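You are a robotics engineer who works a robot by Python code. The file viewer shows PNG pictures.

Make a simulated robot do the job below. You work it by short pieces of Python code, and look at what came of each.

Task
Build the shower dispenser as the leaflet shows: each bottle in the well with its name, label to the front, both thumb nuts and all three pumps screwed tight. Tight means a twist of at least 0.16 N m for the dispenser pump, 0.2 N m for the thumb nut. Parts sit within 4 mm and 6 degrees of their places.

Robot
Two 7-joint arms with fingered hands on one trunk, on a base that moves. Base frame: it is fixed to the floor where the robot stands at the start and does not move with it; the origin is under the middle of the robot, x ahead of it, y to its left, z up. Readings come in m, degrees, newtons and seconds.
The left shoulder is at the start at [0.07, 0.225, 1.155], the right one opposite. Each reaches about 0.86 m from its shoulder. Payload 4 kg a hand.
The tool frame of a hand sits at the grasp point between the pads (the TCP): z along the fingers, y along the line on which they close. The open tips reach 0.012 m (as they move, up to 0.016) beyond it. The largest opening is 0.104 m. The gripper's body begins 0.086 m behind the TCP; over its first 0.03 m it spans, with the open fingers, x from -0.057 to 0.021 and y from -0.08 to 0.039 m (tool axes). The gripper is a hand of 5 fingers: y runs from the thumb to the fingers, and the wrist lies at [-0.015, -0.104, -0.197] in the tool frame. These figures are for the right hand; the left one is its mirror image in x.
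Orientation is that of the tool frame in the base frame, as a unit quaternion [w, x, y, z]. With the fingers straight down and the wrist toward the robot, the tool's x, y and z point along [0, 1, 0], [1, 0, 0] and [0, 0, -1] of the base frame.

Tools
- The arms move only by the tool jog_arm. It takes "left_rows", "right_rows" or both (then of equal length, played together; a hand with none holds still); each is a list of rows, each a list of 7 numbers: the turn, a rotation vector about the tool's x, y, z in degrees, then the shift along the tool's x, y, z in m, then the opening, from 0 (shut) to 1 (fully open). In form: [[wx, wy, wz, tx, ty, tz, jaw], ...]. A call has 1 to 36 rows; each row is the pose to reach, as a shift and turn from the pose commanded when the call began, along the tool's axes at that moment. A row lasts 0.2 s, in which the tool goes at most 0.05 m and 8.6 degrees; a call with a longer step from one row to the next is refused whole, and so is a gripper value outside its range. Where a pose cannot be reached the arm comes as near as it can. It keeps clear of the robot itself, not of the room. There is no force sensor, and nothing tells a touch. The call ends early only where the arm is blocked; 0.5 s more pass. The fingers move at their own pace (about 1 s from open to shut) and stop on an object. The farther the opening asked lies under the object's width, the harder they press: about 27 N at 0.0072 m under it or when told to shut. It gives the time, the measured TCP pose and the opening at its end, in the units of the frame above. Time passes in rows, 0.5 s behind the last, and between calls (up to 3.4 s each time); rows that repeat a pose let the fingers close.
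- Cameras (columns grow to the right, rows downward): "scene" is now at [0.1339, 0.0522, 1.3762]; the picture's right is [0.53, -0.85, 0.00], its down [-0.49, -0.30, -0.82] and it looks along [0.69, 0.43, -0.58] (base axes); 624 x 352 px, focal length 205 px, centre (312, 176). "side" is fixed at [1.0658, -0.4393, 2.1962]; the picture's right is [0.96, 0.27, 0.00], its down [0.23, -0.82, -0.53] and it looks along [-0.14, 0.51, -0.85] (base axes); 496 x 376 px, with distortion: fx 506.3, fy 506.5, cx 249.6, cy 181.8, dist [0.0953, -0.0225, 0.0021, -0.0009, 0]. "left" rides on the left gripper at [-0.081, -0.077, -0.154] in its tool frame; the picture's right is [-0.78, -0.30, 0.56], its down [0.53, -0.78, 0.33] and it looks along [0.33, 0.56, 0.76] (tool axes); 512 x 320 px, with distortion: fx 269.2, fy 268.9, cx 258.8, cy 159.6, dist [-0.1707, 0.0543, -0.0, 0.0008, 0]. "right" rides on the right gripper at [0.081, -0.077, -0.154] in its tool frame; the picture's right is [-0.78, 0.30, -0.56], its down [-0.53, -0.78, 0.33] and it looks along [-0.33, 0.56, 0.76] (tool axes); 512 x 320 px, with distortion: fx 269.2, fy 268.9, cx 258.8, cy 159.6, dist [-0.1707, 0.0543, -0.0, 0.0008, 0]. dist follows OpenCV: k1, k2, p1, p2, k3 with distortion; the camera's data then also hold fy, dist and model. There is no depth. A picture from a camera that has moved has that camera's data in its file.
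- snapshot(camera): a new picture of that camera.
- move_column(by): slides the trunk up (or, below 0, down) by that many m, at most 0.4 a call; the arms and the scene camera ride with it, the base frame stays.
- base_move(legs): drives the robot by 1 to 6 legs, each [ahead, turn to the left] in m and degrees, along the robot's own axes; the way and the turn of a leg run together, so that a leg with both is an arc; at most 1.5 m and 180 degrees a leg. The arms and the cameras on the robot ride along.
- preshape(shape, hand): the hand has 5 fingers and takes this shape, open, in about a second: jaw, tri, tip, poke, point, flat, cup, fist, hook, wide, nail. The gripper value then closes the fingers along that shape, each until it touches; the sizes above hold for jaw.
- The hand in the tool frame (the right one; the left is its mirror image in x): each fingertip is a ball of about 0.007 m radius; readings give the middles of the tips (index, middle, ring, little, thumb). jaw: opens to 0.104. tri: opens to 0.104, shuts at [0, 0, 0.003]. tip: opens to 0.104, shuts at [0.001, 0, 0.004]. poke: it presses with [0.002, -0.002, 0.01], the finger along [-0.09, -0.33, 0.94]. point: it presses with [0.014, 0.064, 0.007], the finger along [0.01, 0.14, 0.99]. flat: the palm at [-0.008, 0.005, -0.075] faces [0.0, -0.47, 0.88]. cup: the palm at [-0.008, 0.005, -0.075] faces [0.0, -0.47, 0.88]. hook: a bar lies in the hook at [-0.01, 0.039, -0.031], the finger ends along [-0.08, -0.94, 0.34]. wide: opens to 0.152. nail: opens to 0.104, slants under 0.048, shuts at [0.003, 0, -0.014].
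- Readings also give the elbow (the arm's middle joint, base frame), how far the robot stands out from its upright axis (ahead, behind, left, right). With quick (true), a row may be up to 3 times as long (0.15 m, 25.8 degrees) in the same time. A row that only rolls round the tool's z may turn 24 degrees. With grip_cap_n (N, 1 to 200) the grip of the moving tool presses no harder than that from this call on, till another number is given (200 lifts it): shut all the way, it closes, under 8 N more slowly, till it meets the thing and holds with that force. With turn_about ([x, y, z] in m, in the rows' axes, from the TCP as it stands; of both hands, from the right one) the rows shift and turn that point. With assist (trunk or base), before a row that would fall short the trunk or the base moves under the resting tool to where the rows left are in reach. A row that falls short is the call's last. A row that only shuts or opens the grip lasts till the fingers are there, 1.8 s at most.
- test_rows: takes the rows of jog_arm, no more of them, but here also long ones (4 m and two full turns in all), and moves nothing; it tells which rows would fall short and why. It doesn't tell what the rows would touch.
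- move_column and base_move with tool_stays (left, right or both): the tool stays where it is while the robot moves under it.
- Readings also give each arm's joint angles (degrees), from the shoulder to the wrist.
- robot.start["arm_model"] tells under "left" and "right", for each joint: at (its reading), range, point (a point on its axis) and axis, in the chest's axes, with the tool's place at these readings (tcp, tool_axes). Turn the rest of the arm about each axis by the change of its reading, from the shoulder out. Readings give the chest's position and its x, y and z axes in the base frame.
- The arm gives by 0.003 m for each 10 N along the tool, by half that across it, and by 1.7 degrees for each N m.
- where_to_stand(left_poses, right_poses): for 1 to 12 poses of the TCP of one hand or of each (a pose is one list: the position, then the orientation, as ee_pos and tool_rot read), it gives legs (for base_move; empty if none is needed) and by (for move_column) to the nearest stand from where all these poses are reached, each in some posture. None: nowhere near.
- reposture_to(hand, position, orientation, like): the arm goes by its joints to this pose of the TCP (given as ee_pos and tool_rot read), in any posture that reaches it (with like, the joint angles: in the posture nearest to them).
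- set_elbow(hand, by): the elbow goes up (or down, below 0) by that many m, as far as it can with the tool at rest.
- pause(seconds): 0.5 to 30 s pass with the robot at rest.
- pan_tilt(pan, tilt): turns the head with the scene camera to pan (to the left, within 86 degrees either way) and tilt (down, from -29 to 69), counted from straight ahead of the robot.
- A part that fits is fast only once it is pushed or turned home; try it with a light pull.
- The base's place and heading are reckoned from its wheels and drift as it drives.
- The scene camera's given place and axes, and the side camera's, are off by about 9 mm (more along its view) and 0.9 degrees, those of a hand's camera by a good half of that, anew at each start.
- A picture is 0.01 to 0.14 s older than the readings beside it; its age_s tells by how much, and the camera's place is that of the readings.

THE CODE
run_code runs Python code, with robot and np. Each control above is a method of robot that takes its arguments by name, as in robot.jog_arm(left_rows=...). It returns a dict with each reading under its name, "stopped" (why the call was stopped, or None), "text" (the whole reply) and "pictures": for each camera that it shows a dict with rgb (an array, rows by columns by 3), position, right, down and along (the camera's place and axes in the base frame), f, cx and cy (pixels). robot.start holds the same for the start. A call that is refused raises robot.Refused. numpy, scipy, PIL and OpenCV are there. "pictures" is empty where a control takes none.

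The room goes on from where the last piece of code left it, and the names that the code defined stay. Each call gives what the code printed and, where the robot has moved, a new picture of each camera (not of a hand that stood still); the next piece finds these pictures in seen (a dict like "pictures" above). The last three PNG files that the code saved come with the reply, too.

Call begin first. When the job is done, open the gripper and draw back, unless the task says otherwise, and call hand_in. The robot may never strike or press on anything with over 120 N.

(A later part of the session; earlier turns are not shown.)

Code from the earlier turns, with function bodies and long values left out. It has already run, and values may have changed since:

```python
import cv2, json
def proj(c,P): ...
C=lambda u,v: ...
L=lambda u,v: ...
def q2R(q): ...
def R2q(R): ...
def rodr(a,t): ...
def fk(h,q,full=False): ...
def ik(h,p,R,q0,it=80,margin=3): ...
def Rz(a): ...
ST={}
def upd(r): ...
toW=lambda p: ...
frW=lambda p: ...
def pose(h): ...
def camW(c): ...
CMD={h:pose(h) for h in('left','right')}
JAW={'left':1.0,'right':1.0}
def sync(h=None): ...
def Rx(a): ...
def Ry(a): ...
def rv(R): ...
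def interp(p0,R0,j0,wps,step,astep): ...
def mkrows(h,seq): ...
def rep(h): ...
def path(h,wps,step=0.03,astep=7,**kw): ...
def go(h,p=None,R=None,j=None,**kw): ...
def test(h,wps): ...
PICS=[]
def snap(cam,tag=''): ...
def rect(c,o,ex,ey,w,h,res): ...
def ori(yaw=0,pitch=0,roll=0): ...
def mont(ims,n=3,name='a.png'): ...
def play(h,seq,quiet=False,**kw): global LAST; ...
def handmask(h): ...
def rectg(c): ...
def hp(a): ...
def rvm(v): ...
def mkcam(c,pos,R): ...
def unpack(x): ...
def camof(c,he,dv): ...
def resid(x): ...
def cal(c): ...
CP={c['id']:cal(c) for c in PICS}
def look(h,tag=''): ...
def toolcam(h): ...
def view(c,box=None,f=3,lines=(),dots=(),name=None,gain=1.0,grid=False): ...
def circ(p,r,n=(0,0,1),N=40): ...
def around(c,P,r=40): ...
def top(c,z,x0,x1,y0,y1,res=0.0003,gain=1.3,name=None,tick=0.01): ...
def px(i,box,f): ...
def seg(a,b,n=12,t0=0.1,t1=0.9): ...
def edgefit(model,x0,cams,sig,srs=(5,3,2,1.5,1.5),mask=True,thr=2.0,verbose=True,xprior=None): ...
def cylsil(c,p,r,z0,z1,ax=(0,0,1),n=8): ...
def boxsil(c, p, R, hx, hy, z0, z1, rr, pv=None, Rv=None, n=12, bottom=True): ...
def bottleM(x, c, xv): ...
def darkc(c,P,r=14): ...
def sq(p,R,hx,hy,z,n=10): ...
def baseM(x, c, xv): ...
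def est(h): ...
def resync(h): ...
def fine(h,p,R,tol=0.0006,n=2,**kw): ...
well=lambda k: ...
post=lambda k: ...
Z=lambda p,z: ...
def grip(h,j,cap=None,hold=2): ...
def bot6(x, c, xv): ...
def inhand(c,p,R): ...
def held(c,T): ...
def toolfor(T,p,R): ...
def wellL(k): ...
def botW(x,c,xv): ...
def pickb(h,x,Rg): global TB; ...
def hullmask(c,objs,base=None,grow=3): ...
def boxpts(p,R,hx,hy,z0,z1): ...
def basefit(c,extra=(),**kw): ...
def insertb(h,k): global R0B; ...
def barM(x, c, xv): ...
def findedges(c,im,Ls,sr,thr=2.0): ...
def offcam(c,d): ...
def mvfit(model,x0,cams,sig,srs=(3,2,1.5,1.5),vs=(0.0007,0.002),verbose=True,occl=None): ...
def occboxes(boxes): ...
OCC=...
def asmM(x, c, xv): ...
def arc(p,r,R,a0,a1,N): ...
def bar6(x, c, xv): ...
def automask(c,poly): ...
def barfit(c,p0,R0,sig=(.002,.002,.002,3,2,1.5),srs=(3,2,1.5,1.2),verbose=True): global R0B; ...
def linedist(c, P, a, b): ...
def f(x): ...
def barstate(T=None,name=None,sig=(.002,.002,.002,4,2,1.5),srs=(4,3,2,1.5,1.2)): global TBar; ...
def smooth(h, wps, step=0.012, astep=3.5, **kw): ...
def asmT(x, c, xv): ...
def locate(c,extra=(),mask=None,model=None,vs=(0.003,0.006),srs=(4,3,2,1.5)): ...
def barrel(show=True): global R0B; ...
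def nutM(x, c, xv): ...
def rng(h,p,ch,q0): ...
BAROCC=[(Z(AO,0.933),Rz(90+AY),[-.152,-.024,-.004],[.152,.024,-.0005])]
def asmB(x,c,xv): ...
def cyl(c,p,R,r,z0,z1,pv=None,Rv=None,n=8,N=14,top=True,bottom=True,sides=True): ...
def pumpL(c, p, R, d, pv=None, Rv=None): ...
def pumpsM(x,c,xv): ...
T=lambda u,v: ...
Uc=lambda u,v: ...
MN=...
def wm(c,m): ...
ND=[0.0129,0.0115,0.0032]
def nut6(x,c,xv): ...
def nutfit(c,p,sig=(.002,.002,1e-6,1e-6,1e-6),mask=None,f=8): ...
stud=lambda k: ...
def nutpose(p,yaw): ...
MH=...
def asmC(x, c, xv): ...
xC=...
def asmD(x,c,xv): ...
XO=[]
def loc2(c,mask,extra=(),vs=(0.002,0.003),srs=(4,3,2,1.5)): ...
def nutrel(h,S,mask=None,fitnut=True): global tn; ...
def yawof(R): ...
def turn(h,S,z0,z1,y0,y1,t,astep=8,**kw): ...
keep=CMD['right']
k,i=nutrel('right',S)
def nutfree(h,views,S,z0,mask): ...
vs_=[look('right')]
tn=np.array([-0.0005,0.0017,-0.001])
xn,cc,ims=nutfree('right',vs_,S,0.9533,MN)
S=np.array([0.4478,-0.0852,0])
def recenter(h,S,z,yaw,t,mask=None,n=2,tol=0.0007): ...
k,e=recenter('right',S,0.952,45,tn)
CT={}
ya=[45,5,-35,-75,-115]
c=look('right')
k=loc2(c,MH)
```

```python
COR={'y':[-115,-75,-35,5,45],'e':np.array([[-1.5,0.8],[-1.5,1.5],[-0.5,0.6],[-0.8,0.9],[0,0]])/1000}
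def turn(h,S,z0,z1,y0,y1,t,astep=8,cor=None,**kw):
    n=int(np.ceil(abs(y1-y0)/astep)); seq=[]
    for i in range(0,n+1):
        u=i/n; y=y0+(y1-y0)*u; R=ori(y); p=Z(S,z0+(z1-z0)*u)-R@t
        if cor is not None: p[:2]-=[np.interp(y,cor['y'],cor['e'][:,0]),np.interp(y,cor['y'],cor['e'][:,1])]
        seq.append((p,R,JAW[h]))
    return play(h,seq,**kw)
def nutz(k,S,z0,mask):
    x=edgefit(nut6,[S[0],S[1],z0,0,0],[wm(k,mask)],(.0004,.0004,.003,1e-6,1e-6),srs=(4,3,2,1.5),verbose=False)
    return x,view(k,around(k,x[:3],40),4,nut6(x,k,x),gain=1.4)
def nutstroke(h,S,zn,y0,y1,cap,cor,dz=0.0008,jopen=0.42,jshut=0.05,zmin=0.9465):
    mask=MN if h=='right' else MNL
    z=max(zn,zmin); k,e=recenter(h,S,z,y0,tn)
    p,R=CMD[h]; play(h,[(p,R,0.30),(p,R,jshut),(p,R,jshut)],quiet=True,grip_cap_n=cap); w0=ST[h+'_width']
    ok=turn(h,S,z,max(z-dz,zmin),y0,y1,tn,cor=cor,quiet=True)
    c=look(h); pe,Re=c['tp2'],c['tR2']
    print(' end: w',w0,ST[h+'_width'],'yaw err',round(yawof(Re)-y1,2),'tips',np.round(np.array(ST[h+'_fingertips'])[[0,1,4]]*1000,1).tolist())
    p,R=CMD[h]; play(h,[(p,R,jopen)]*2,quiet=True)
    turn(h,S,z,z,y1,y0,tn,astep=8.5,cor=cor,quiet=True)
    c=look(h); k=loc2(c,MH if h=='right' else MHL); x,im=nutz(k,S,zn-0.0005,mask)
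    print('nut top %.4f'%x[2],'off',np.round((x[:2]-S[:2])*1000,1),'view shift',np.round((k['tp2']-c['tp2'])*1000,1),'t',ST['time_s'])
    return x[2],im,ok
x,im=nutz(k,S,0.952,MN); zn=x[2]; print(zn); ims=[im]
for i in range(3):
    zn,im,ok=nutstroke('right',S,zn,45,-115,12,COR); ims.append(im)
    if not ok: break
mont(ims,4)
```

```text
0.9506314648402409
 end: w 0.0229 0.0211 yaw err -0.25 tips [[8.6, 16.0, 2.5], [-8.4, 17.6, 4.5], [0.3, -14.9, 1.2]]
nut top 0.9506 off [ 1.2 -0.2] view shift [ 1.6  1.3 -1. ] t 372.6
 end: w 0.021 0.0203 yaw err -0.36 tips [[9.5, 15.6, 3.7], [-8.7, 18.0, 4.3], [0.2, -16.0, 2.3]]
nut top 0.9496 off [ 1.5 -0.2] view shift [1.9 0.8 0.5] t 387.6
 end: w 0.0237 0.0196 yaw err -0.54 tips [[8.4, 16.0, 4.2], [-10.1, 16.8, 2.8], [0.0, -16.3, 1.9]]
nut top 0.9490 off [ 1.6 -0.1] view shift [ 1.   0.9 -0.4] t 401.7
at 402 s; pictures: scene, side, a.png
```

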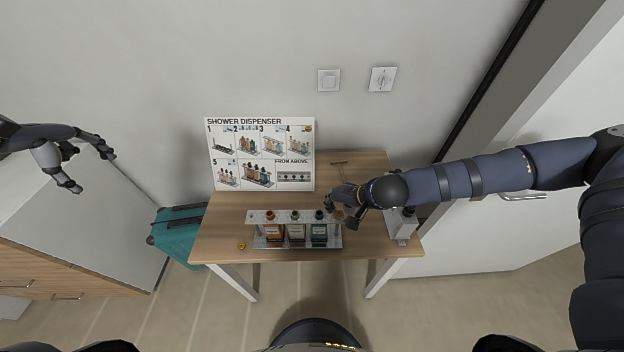

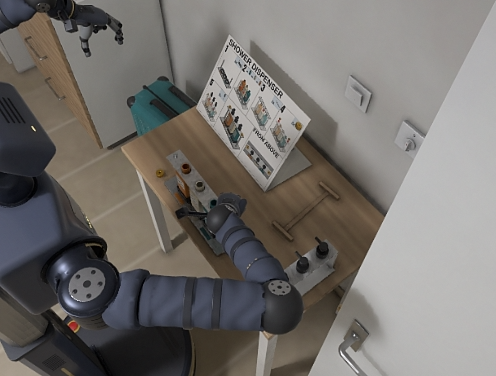

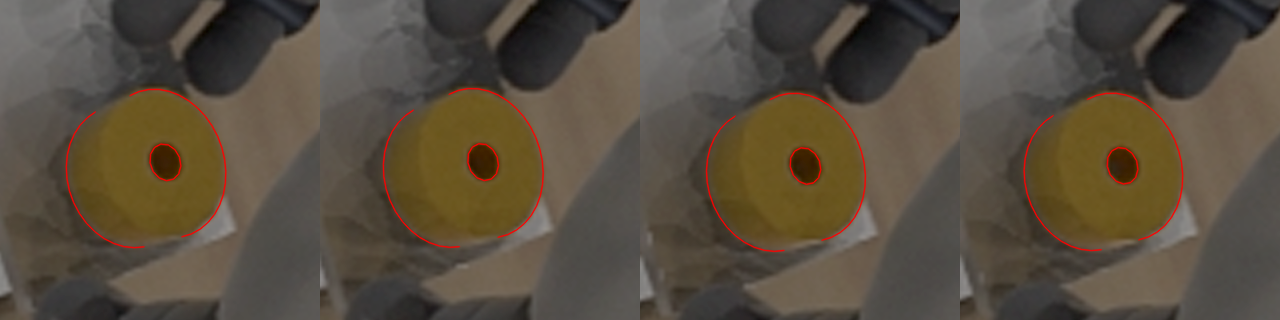

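```python
ims=[]
for i in range(5):
    zn,im,ok=nutstroke('right',S,zn,45,-115,12,COR,dz=0.0005); ims.append(im)
    if not ok: break
mont(ims,5)
```

```text
end: w 0.0222 0.019 yaw err -0.44 tips [[8.6, 14.9, 4.7], [-8.8, 16.6, 4.0], [-0.1, -15.7, 2.5]]
nut top 0.9485 off [ 1.7 -0. ] view shift [1.1 0.5 0.1] t 415.9
 end: w 0.0206 0.0197 yaw err -0.68 tips [[9.0, 16.1, 4.7], [-9.1, 17.3, 4.4], [0.9, -16.4, 2.2]]
nut top 0.9489 off [1.3 0. ] view shift [ 2.2  1.3 -0.7] t 430.1
 end: w 0.0215 0.0198 yaw err 0.01 tips [[8.6, 16.1, 3.6], [-8.9, 17.0, 3.4], [0.2, -15.9, 1.7]]
nut top 0.9481 off [ 1.7 -0.1] view shift [ 1.8  0.8 -0.9] t 444.5
 end: w 0.0249 0.0223 yaw err -0.4 tips [[9.0, 17.0, 3.6], [-9.0, 17.6, 3.7], [0.7, -15.4, 1.4]]
nut top 0.9478 off [ 1.4 -0. ] view shift [ 1.2 -1.8  0.2] t 458.8
 end: w 0.0191 0.0182 yaw err -0.04 tips [[7.6, 15.1, 4.1], [-8.4, 16.7, 4.2], [0.2, -15.6, 2.8]]
nut top 0.9467 off [ 2. -0.] view shift [ 1.  -2.3 -1.3] t 473.2
at 473 s; pictures: scene, right, side, a.png
```

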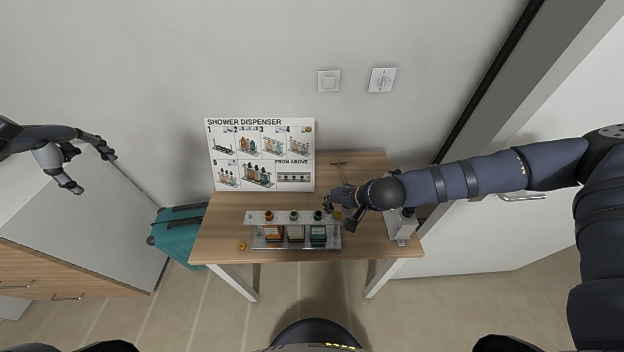

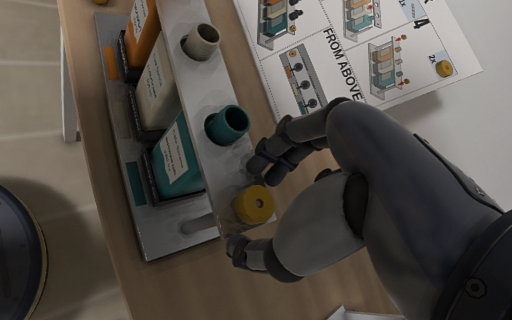

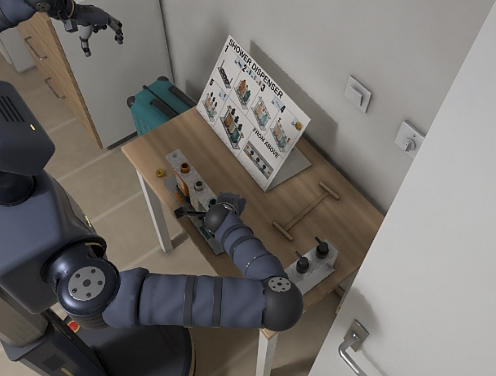

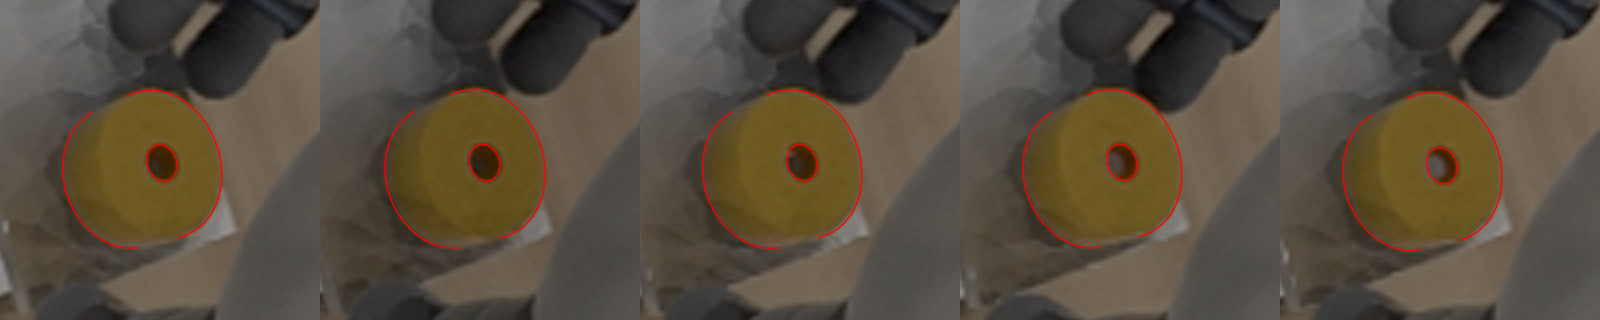

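```python
ASH={'right':np.array([0.001,-0.002,0,0,0,0.]),'left':np.array([0,-0.003,0,0,0,0.])}
def loc2(c,mask,extra=(),vs=(0.002,0.003),srs=(5,3,2,1.5)):
    h=c['cam']; c0=offcam(c,ASH[h])
    _,cc,_=mvfit(asmD,xC,[wm(c0,mask)],np.zeros(len(xC)),srs=srs,vs=vs,occl=occboxes(OCC+BAROCC+XO+list(extra)),verbose=False); k=cc[0]
    ASH[h][:2]+=0.5*((k['tp2']-c['tp2'])[:2]-ASH[h][:2]); ASH[h][5]+=0.5*(np.radians(rv(k['tR2']@c['tR2'].T)[2])-ASH[h][5])
    return k
def mirror(m): return np.ascontiguousarray(np.roll(m[:,::-1],5,axis=1))
MHL=cv2.erode(mirror(MH),np.ones((7,7))); MNL=cv2.erode(mirror(MN),np.ones((3,3)))
sync('left'); rep('left')
NKp=lambda k:np.array([xC[9+2*(1-k)],xC[10+2*(1-k)],0])
RL=ori(-50)
go('left',[0.45,0.30,1.08],RL,0.45)
resync('left'); go('left',Z(NKp(1),1.0)+[0,0.003,0],RL)
c=look('left'); k=loc2(c,MHL,srs=(8,6,4,3,2,1.5)); print((k['tp2']-c['tp2'])*1000,rv(k['tR2']@c['tR2'].T))
view(k,None,2.5,asmD(xC,k,xC),name='a.png',gain=1.2);
```

```text
left p [0.4225 0.4487 1.1879] err mm [0. 0. 0.] rot err [0. 0. 0.] w 0.0778 q [110.6, 100.3, -90.9, 120.6, 83.6, -74.1, 21.3] elb [0.04 0.55 1.28] t 473.2
left p [0.4495 0.2996 1.0812] err mm [-0.5 -0.4  1.2] rot err [ 0.11 -0.01 -0.  ] w 0.0471 q [96.8, 83.9, -101.2, 118.9, 99.9, -50.3, -19.1] elb [0.13 0.55 1.3 ] t 475.3
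left p [0.4515 0.1289 1.0029] err mm [-0.4  1.   2.9] rot err [ 0.1  -0.13  0.32] w 0.0471 q [86.0, 56.2, -107.7, 123.1, 57.8, -40.0, 30.4] elb [0.27 0.49 1.29] t 477.3
[ 2.5814 -3.2413 -0.3485] [ 0.5285  0.4526 -0.0649]
at 477 s; pictures: scene, left, side, a.png
```

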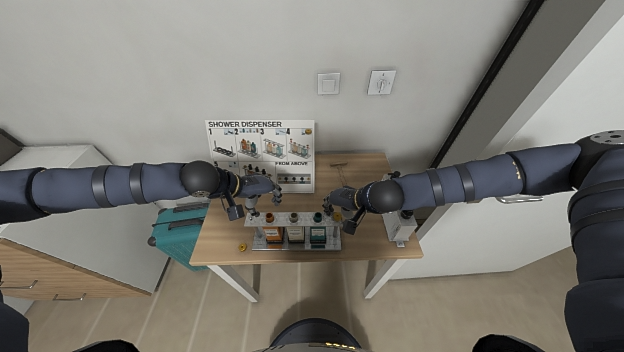

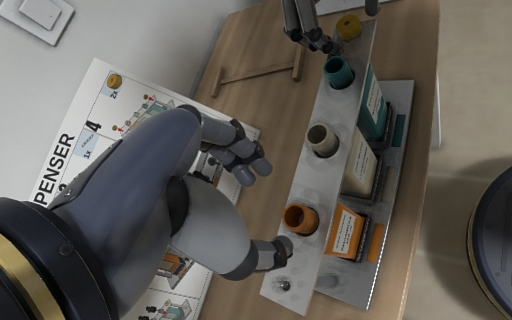

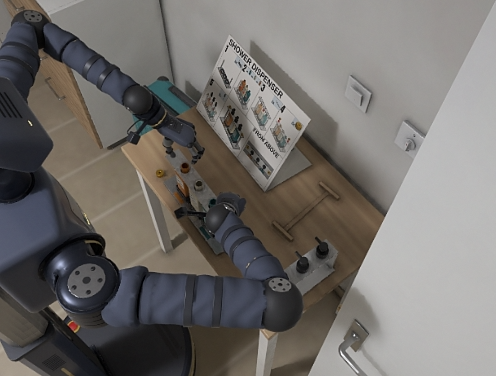

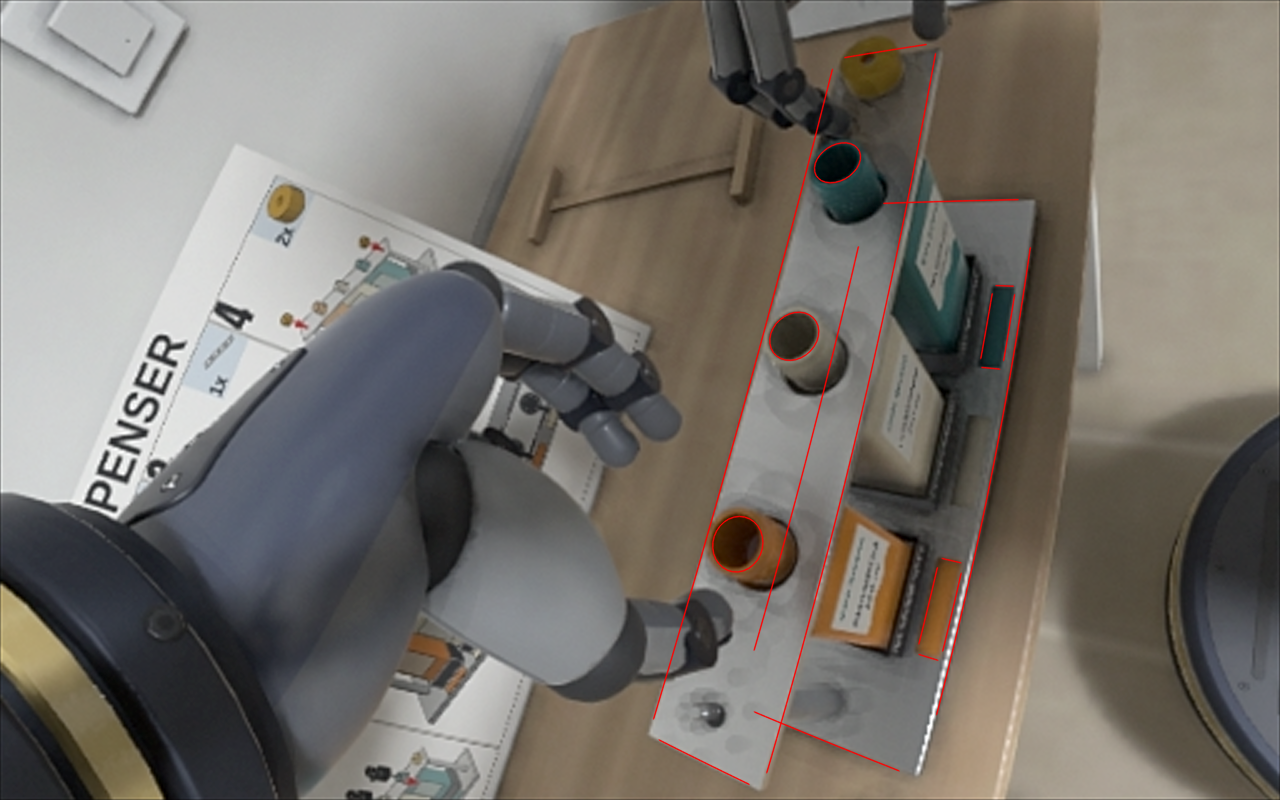

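```python
tl=np.array([0,0.0012,0])
k,e=recenter('left',NKp(1),0.975,-50,tl,n=1); print(e*1000)
k,e=recenter('left',NKp(1),0.9495,-50,tl,n=2); print(e*1000)
grip('left',0.28,12); grip('left',0.05,12,hold=3)
def nutstroke(h,S,zn,y0,y1,cap,cor,dz=0.0005,jopen=0.40,jshut=0.05,zmin=0.9475,astep=8,obs=None):
    mask=MN if h=='right' else MNL; mh=MH if h=='right' else MHL
    z=max(zn,zmin); k,e=recenter(h,S,z,y0,tn)
    p,R=CMD[h]; play(h,[(p,R,0.28),(p,R,jshut),(p,R,jshut),(p,R,jshut)],quiet=True,grip_cap_n=cap); w0=ST[h+'_width']
    ok=turn(h,S,z,max(z-dz,zmin),y0,y1,tn,astep=astep,cor=cor,quiet=True)
    c=look(h); k1=loc2(c,mh); tips=np.round(np.array(ST[h+'_fingertips'])[[0,1,4]]*1000,1).tolist(); w1=ST[h+'_width']
    p,R=CMD[h]; play(h,[(p,R,jopen)]*2,quiet=True)
    c2=look(h); k2=loc2(c2,mh)
    print(' w',w0,w1,'spring deg vis',np.round(rv(k2['tR2']@k1['tR2'].T),2),'read',np.round(rv(c2['tR2']@c['tR2'].T),2),'mm',np.round((k2['tp2']-k1['tp2'])*1000,1),'tips',tips)
    turn(h,S,z,z,y1,y0,tn,astep=8.5,cor=cor,quiet=True)
    c=look(h); k=loc2(c,mh); x,im=nutz(k,S,zn-0.0005,mask)
    print('nut top %.4f'%x[2],'off',np.round((x[:2]-S[:2])*1000,1),'view shift',np.round((k['tp2']-c['tp2'])*1000,1),'t',ST['time_s'])
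    im=view(k,around(k,x[:3],28),6,gain=1.4)
    return x[2],im,ok
S=np.array([0.4482,-0.0850,0]); ims=[]
for i in range(3):
    zn,im,ok=nutstroke('right',S,zn+0.0005,45,-100,12,COR); ims.append(im)
    if not ok: break
mont(ims,3)
```

```text
[ 1.4998 -1.7299  0.6527]
[ 0.4225  0.5578 -0.7471]
left width 0.0291 tips [[-8.6, 20.6, 3.8], [9.0, 22.3, 4.0], [0.4, -23.3, 2.1]]
left width 0.0174 tips [[-8.6, 15.4, 3.7], [9.2, 16.4, 3.6], [0.2, -15.0, 1.8]]
 w 0.0217 0.0209 spring deg vis [0.38 0.12 0.24] read [ 0.31 -0.02  0.22] mm [-0.6  1.3  1.4] tips [[9.0, 12.9, 3.0], [-8.5, 18.1, 2.4], [3.8, -12.7, 1.0]]
nut top 0.9471 off [ 1.1 -0.1] view shift [ 2.1 -3.1 -0.6] t 496.7
 w 0.0233 0.021 spring deg vis [ 0.28 -0.15 -0.2 ] read [ 0.24 -0.29 -0.21] mm [ 0.7 -0.2  0.4] tips [[7.0, 16.4, 3.0], [-9.2, 17.9, 3.0], [4.7, -13.7, 2.3]]
nut top 0.9466 off [ 1.5 -0.1] view shift [ 1.2 -2.6 -1.2] t 510.4
 w 0.0239 0.0207 spring deg vis [ 0.23  0.15 -0.34] read [ 0.15 -0.21 -0.27] mm [ 2.1 -0.1  3.9] tips [[9.6, 16.0, 2.8], [-8.1, 16.5, 3.3], [-1.3, -16.2, 1.9]]
nut top 0.9476 off [ 0.8 -0.1] view shift [ 1.8 -2.3 -0.7] t 523.7
at 524 s; pictures: scene, right, left, side, a.png
```

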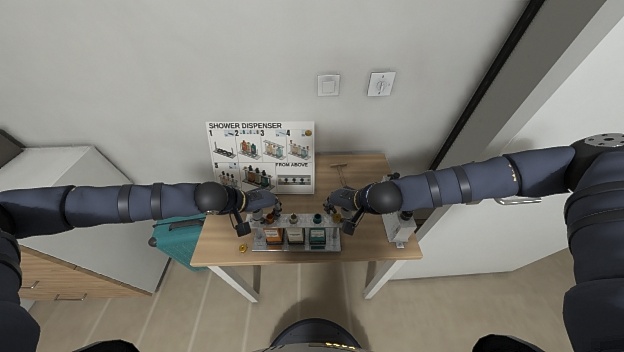

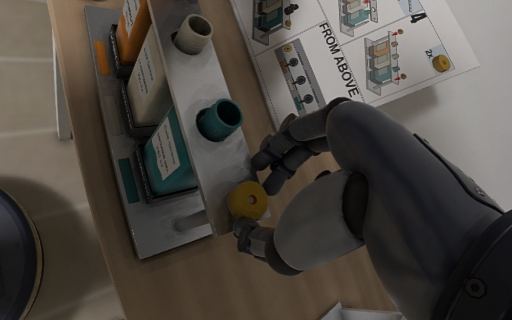

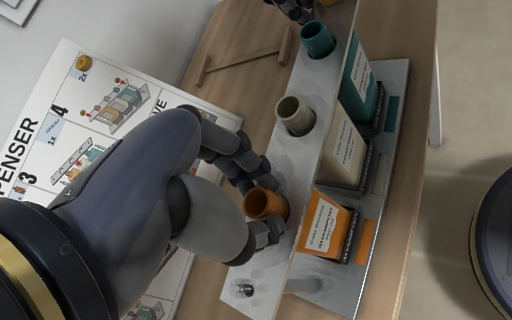

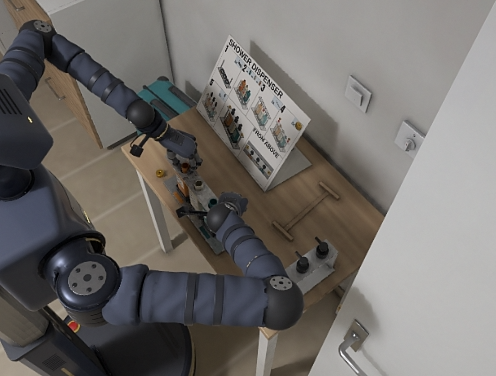

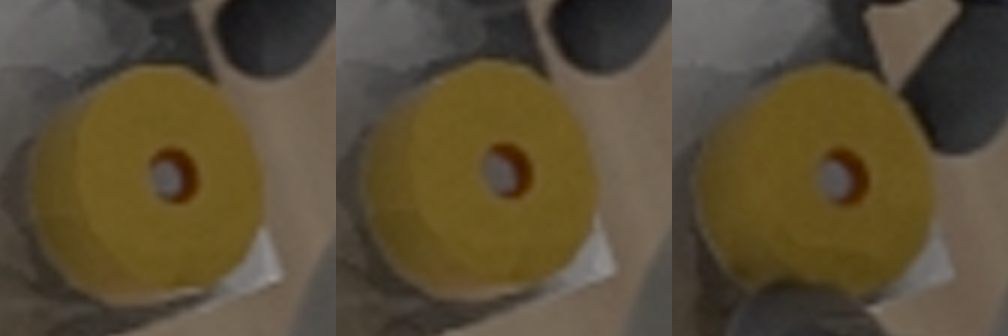

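```python
rep('right'); rep('left'); print(toW(ST['chest position']),ST['robot x, y, heading'],ST['trunk travel left (down, up)'])
for i in range(len(PICS)-16,len(PICS)):
    c=CP.get(i)
    if c is None: continue
    print(i,c['cam'],round(yawof(c['tR2'])),np.round(c['tp2'],4),'cmd',np.round(c['cmd'][0],4))
ks=[CP[i] for i in range(len(PICS)-16,len(PICS)) if i in CP and abs(yawof(CP[i]['tR2'])+100)<3]
mont([view(k,(190,130,330,270),3.5,gain=1.5) for k in ks],3)
```

```text
right p [ 0.4504 -0.0867  0.9455] err mm [ 3.8 -0.9 -1. ] rot err [-0.6  -0.54 -0.8 ] w 0.0394 q [86.5, 42.1, -120.6, 118.8, -147.0, 38.8, -118.1] elb [ 0.33 -0.44  1.29] t 523.7
left p [0.4493 0.1263 0.948 ] err mm [-2.2 -0.  -0.8] rot err [-0.31 -0.23  0.45] w 0.0183 q [76.7, 54.3, -108.3, 118.6, 46.6, -34.9, 34.2] elb [0.28 0.48 1.26] t 523.7
[0.0046 0.0008 1.3172] [0.5042, -0.1254, 50.7] [-0.805, 0.135]
239 left -50 [0.4488 0.1283 0.9478] cmd [0.4511 0.1257 0.9495]
240 right 45 [ 0.4454 -0.0836  0.9488] cmd [ 0.4462 -0.086   0.9468]
241 right -100 [ 0.452  -0.0818  0.9464] cmd [ 0.4505 -0.0845  0.9465]
242 right -100 [ 0.4512 -0.0812  0.9469] cmd [ 0.4505 -0.0845  0.9465]
243 right 45 [ 0.4469 -0.0832  0.9469] cmd [ 0.4466 -0.0858  0.9465]
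244 right 45 [ 0.4469 -0.0832  0.9469] cmd [ 0.4466 -0.0858  0.9465]
245 right 45 [ 0.4434 -0.0833  0.9477] cmd [ 0.4466 -0.0858  0.9466]
246 right 45 [ 0.4447 -0.0824  0.9477] cmd [ 0.4466 -0.0858  0.9466]
247 right -100 [ 0.4501 -0.0822  0.9461] cmd [ 0.4505 -0.0845  0.9465]
248 right -100 [ 0.4514 -0.0831  0.9467] cmd [ 0.4505 -0.0845  0.9465]
249 right 45 [ 0.4478 -0.0836  0.948 ] cmd [ 0.4466 -0.0858  0.9466]
250 right 45 [ 0.4478 -0.0836  0.948 ] cmd [ 0.4466 -0.0858  0.9466]
251 right 45 [ 0.4451 -0.0835  0.9468] cmd [ 0.4466 -0.0858  0.9465]
252 right -100 [ 0.4474 -0.0821  0.947 ] cmd [ 0.4505 -0.0845  0.9465]
253 right -100 [ 0.4482 -0.0834  0.9472] cmd [ 0.4505 -0.0845  0.9465]
254 right 44 [ 0.4502 -0.0873  0.9462] cmd [ 0.4466 -0.0858  0.9465]
at 524 s; pictures: a.png
```

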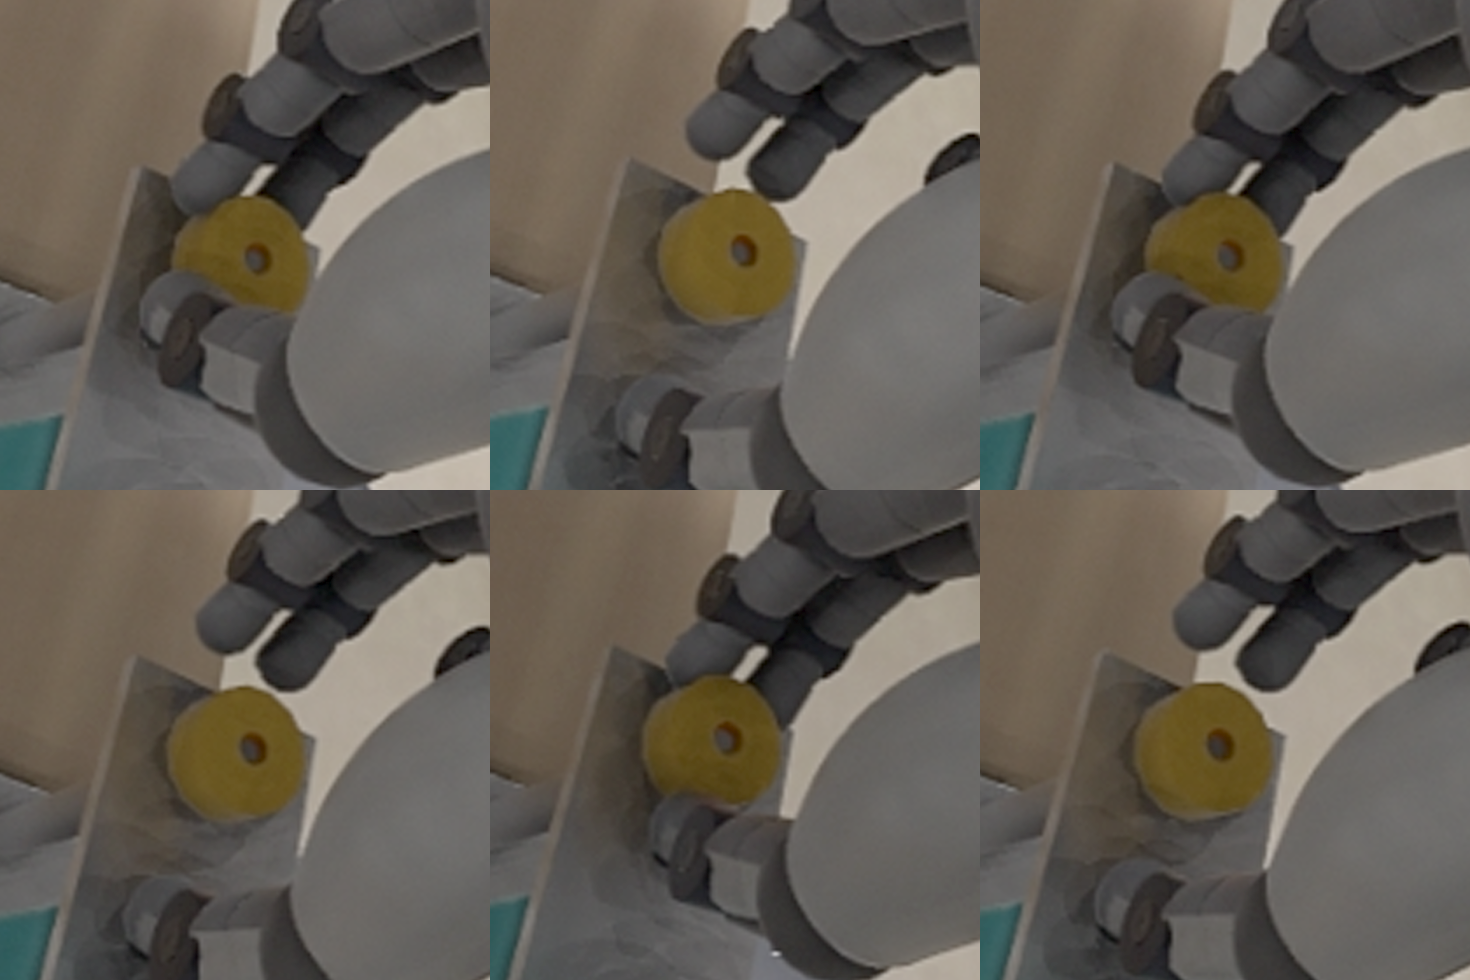

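```python
p,R=CMD['right']; go('right',p+[0,0,0.035],step=0.008); resync('right')
wps=[([0.45,-0.17,0.99],ori(5,10),None),([0.44,-0.18,0.95],ori(0,45),None),([0.45,-0.18,0.91],ori(0,45),None)]
test('right',wps)
path('right',wps,step=0.02,astep=6)
c=look('right'); k=loc2(c,MN)
x=np.array([*S[:2],0.946,0,0])
view(k,around(k,Z(S,0.94),50),10,name='a.png',gain=1.4)
view(k,around(k,Z(S,0.94),50),10,[circ(Z(S,0.946),0.013),(circ(Z(S,0.934),0.013),1)]+asmD(xC,k,xC)[:4],name='b.png',gain=1.4);
```

```text
right p [ 0.4443 -0.0842  0.9795] err mm [-2.3  1.7 -2. ] rot err [-0.42 -0.22 -0.11] w 0.0408 q [92.0, 43.3, -120.6, 122.5, -140.5, 39.7, -120.5] elb [ 0.32 -0.44  1.32] t 525.1
right hand would fall short: row 2, 3, 4 (row 2: joint 5 at its end (1 is at the shoulder); short by 0.011 m and 5.0 degrees; another posture of the arm reaches the last pose; with assist the robot looks for a place from which the rows are in reach)
right fingertips at the last pose, as now bent (base frame): [[0.932, 0.133, 0.927], [0.947, 0.122, 0.928], [0.917, 0.06, 0.946], [0.923, 0.049, 0.95], [0.914, 0.096, 0.889]]
NOTE ['right hand out of reach, approached as far as the arm can: row 7 (row 7: joint 5 at its end (1 is at the shoulder); short by 0.01 m and 5.0 degrees)']
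right p [ 0.4517 -0.1582  0.9906] err mm [ 1.7 21.8 80.6] rot err [-3.79 36.86  9.19] w 0.0408 q [63.7, 56.2, -94.7, 132.7, -164.2, 69.6, -98.7] elb [ 0.25 -0.49  1.23] t 527.2
at 527 s; pictures: scene, right, side, a.png, b.png
```

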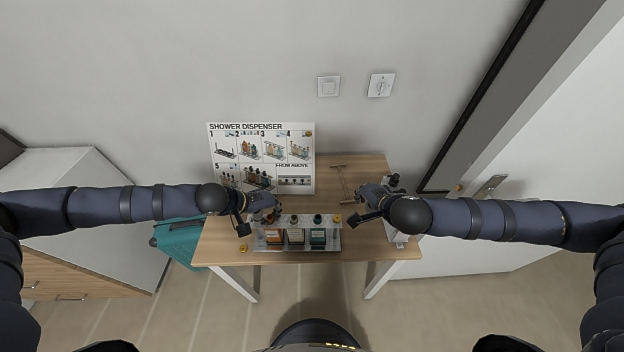

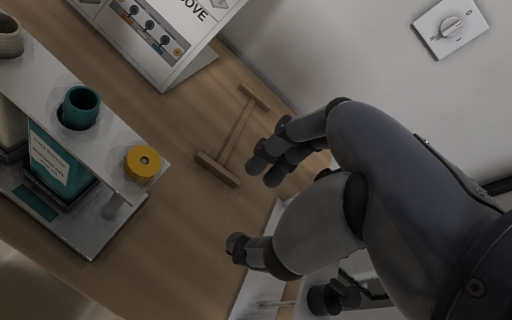

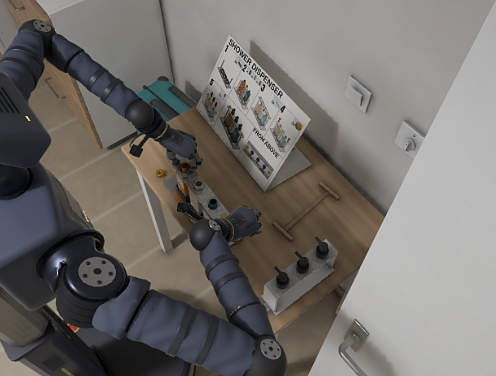

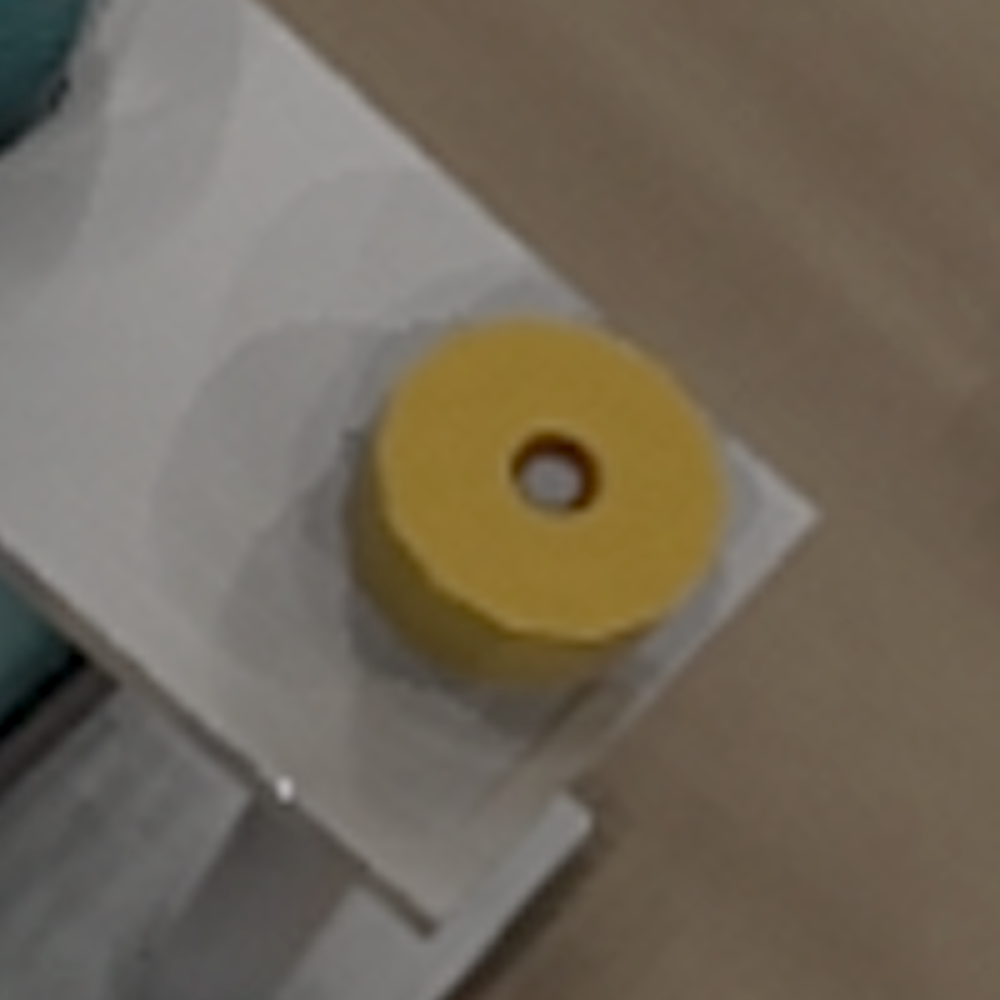

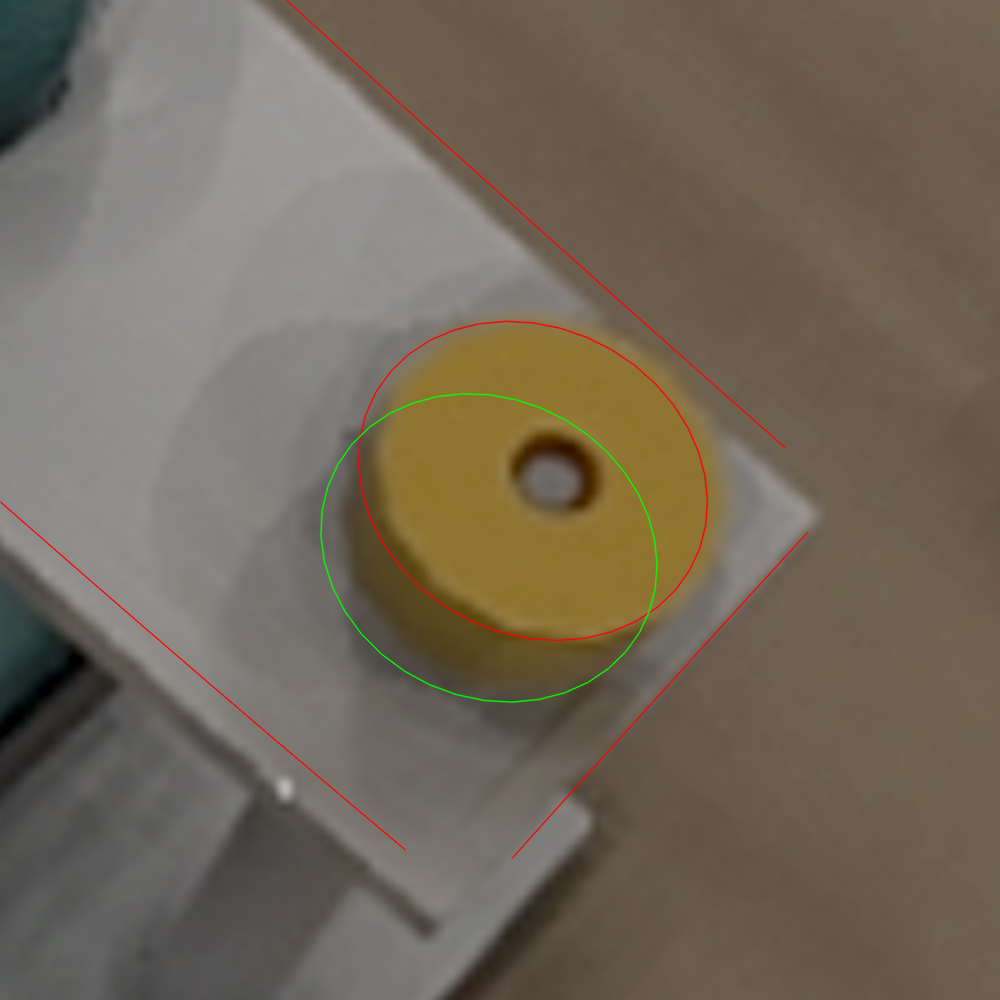

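```python
def ok(h,wps):
    seq=interp(*CMD[h],JAW[h],wps,0.1,20)
    if len(seq)>36: seq=interp(*CMD[h],JAW[h],wps,0.2,40)
    t=robot.test_rows(**{h+'_rows':mkrows(h,seq)})['text']
    if 'every row is in reach' in t: return True
    print(t.split('\n')[0]); return False
def safe(h,wps,**kw): return ok(h,wps) and path(h,wps,**kw)
resync('right'); safe('right',[([0.46,-0.14,1.0],ori(0,0),None)])
upd(robot.set_elbow(hand='right',by=0.08)); resync('right'); rep('right')
NV=[]
for wps in ([([0.45,-0.11,0.98],ori(45),None)],[([0.45,-0.11,0.98],ori(-20),None)],[([0.43,-0.10,0.98],ori(-90),None)],[([0.58,-0.08,0.98],ori(-105),None),([0.585,-0.07,0.85],ori(-108),None)]):
    if safe('right',wps): NV.append(resync('right'))
mont([view(k,around(k,Z(S,0.94),45),8,gain=1.4) for k in NV],2)
```

```text
right p [ 0.457  -0.1414  0.9998] err mm [-3.  -1.4 -0.2] rot err [ 0.22  0.08 -0.2 ] w 0.0408 q [66.9, 48.3, -90.4, 128.7, -150.0, 81.3, -94.6] elb [ 0.29 -0.46  1.23] t 528.1
right p [ 0.4573 -0.1409  1.0002] err mm [ 0.5  0.3 -0.4] rot err [ 0.   -0.01  0.01] w 0.0408 q [88.2, 44.9, -114.5, 128.5, -146.9, 72.8, -80.6] elb [ 0.32 -0.45  1.31] t 529.4
right p [ 0.4511 -0.1096  0.9803] err mm [1.1 0.4 0.3] rot err [ 0.24 -0.09  0.12] w 0.0408 q [92.7, 47.2, -122.8, 121.1, -139.2, 34.8, -124.9] elb [ 0.31 -0.46  1.32] t 531.4
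right p [ 0.4499 -0.1086  0.9792] err mm [-0.1  1.4 -0.8] rot err [-0.28  0.3  -0.12] w 0.0408 q [76.7, 32.7, -105.5, 123.0, -145.4, 94.3, -63.6] elb [ 0.35 -0.39  1.25] t 533.7
right p [ 0.4316 -0.1001  0.9796] err mm [ 1.6 -0.1 -0.4] rot err [-0.1  -0.21  0.4 ] w 0.0408 q [90.8, 11.8, -115.8, 101.9, -94.8, 101.9, 0.6] elb [ 0.4  -0.27  1.31] t 536.1
right hand would fall short: row 4 (row 4: the arm would meet the robot's body; short by 0.015 m and 0.0 degrees; the last pose is in reach with the trunk moved by -0.05 m; with assist the robot looks for a place from which the rows are in reach)
at 536 s; pictures: scene, right, side, a.png
```

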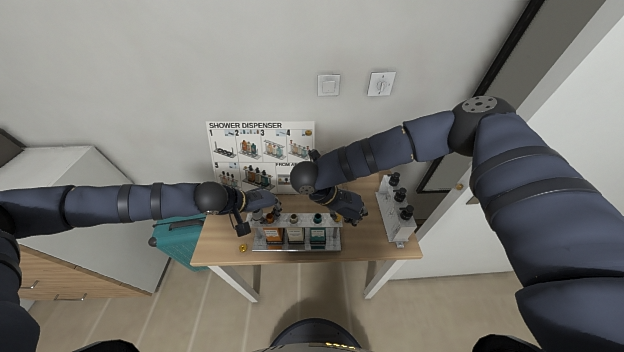

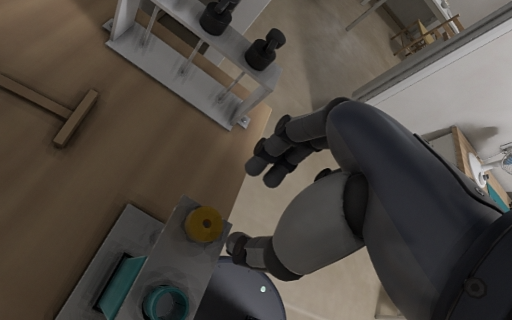

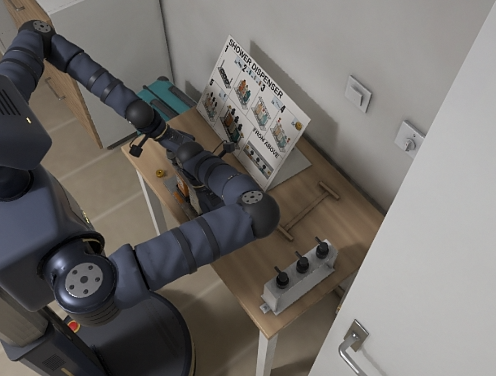

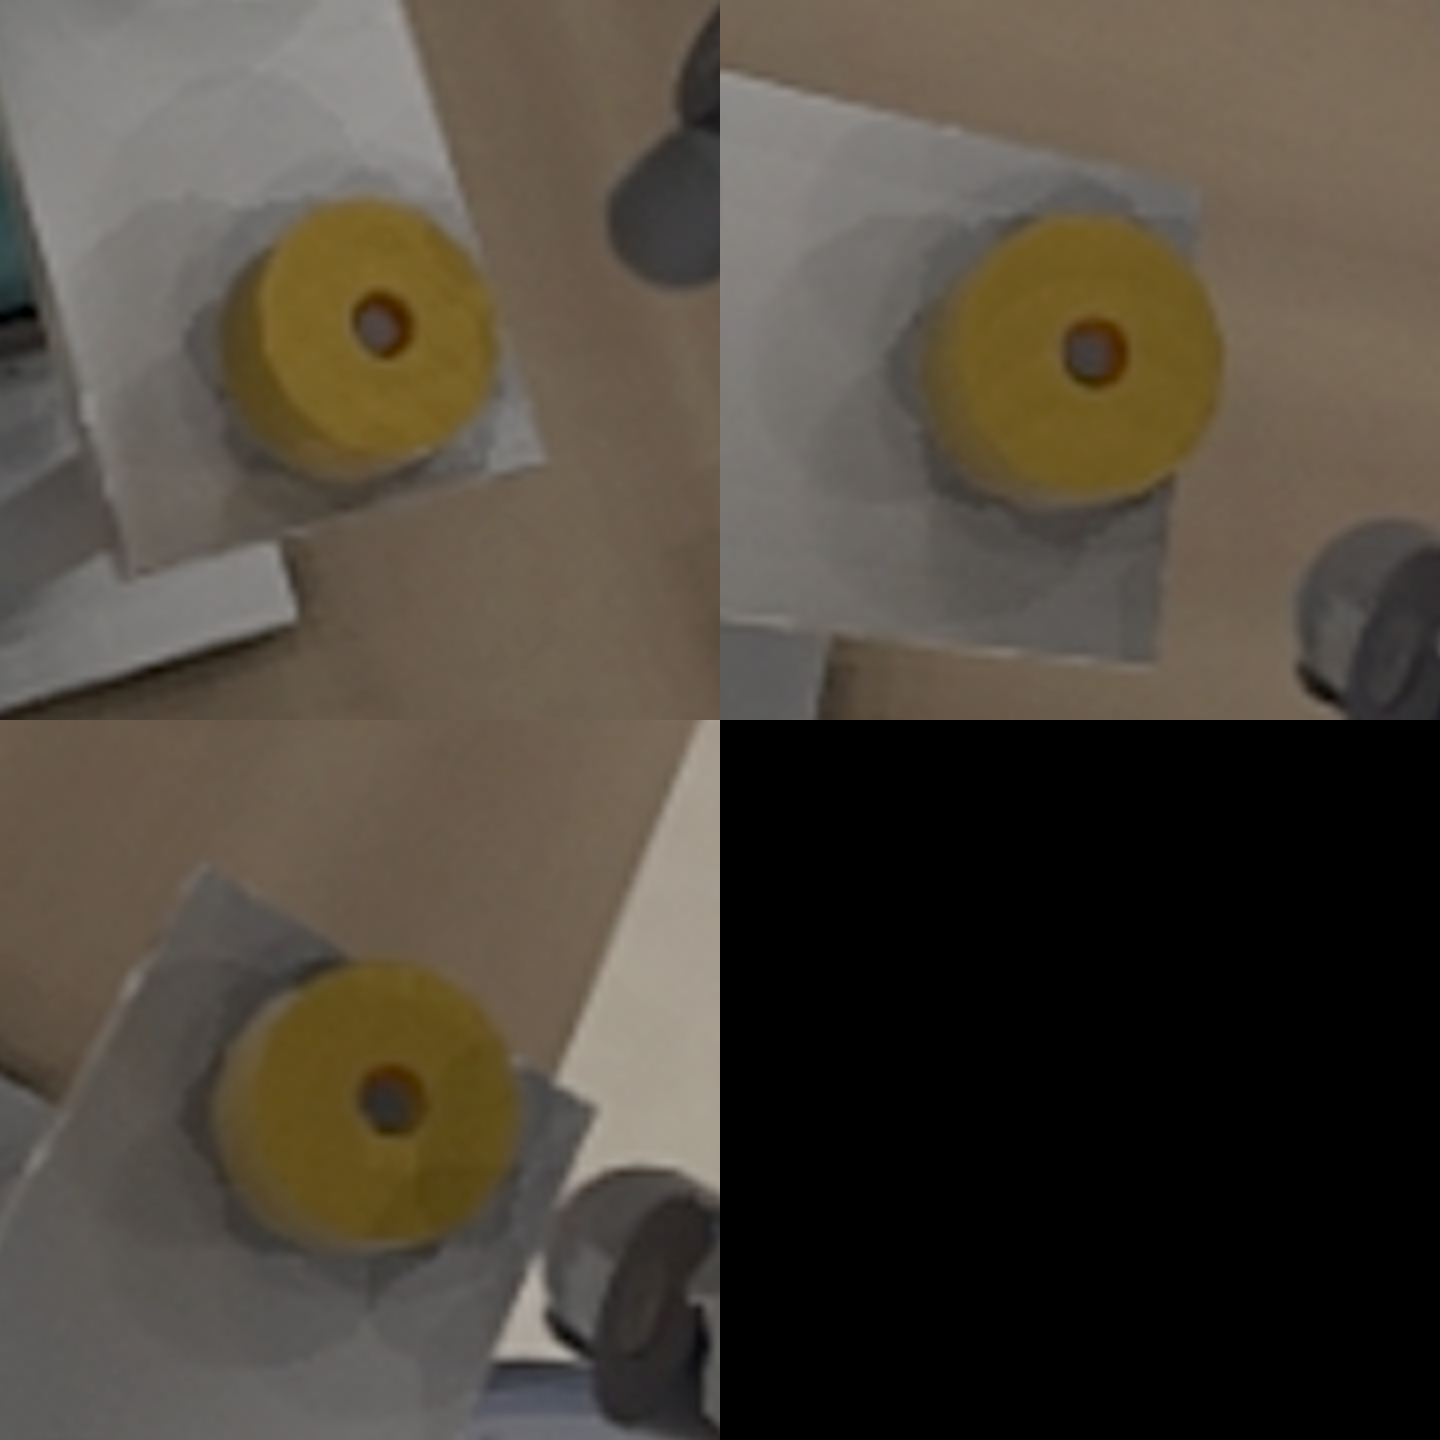

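```python
if safe('right',[([0.565,-0.12,0.98],ori(-100),None),([0.565,-0.12,0.86],ori(-115),None)]):
    cl_=resync('right'); view(cl_,None,2.5,[circ(Z(S,0.946),0.013)],name='b.png',gain=1.4); print(proj(cl_,Z(S,0.94)))
def endM(sgn):
    def m(x,c,xv):
        # bar end: hole xy, yaw, ztop ; nut xy, top z, height
        p=np.array([x[0],x[1],x[3]]);R=Rz(x[2]); e=(c['position']-[xv[0],xv[1],xv[3]])@Rz(xv[2]); L=[]
        for sx in(1,-1):
            dz=-0.004 if sx*e[0]>0.024 else 0
            L.append(seg(p+R@[sx*.024,sgn*.017,dz],p+R@[sx*.024,-sgn*0.12,dz],24,.02,.98))
        dz=-0.004 if sgn*e[1]>0.017 else 0
        L.append(seg(p+R@[.024,sgn*.017,dz],p+R@[-.024,sgn*.017,dz],16,.04,.96))
        q=x[4:7]; d=c['position']-xv[4:7]; a=np.degrees(np.arctan2(d[1],d[0])); I=np.eye(3)
        return L+[arc(q,ND[0],I,a+80,a+280,22),arc(q-[0,0,x[7]],ND[0],I,a-80,a+80,18),arc(q,ND[2],I,0,360,14)]
    return m
def nutgap(views,S,sgn,mask,z0=0.947,srs=(6,4,3,2,1.5)):
    h=views[0]['cam']; m=endM(sgn)
    x,cc,sd=mvfit(m,[S[0],S[1],xC[2],0.934,S[0],S[1],z0,0.0115],[wm(offcam(c,ASH[h]),mask) for c in views],[0,0,.5,0,.0007,.0007,.003,.001],vs=(0.003,0.003),srs=srs,occl=occboxes([(Z(S,0),np.eye(3),[-.012,-.012,0.935],[.012,.012,0.9455])]) if False else None)
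    print('nut top over bar mm',round((x[6]-x[3])*1000,2),'+-',round(sd[6]*1000,2),'shifts',[np.round((a['tp2']-b['tp2'])*1000,1) for a,b in zip(cc,views)])
    return x,cc,[view(k,around(k,Z(S,0.94),45),5,m(x,k,x),gain=1.4) for k in cc]
x,cc,ims=nutgap(NV,S,-1,MN); mont(ims,3)
```

```text
right p [ 0.564  -0.1207  0.8607] err mm [-1.  -0.7  0.7] rot err [0.32 0.04 0.05] w 0.0408 q [71.7, -2.8, -113.9, 38.2, -96.5, 96.1, -19.5] elb [ 0.38 -0.19  1.2 ] t 538.5
[[457.9807 240.5892]]
mv [ 0.4482 -0.085  -1.2709  0.934   0.4494 -0.0865  0.9487  0.0103] n 322 rms 0.39
nut top over bar mm 14.67 +- 0.22 shifts [array([ 2.8, -4.5,  0.9]), array([ 1.5, -3.8,  1.2]), array([ 1.6, -3.6,  1.5])]
at 538 s; pictures: scene, right, side, b.png, a.png
```

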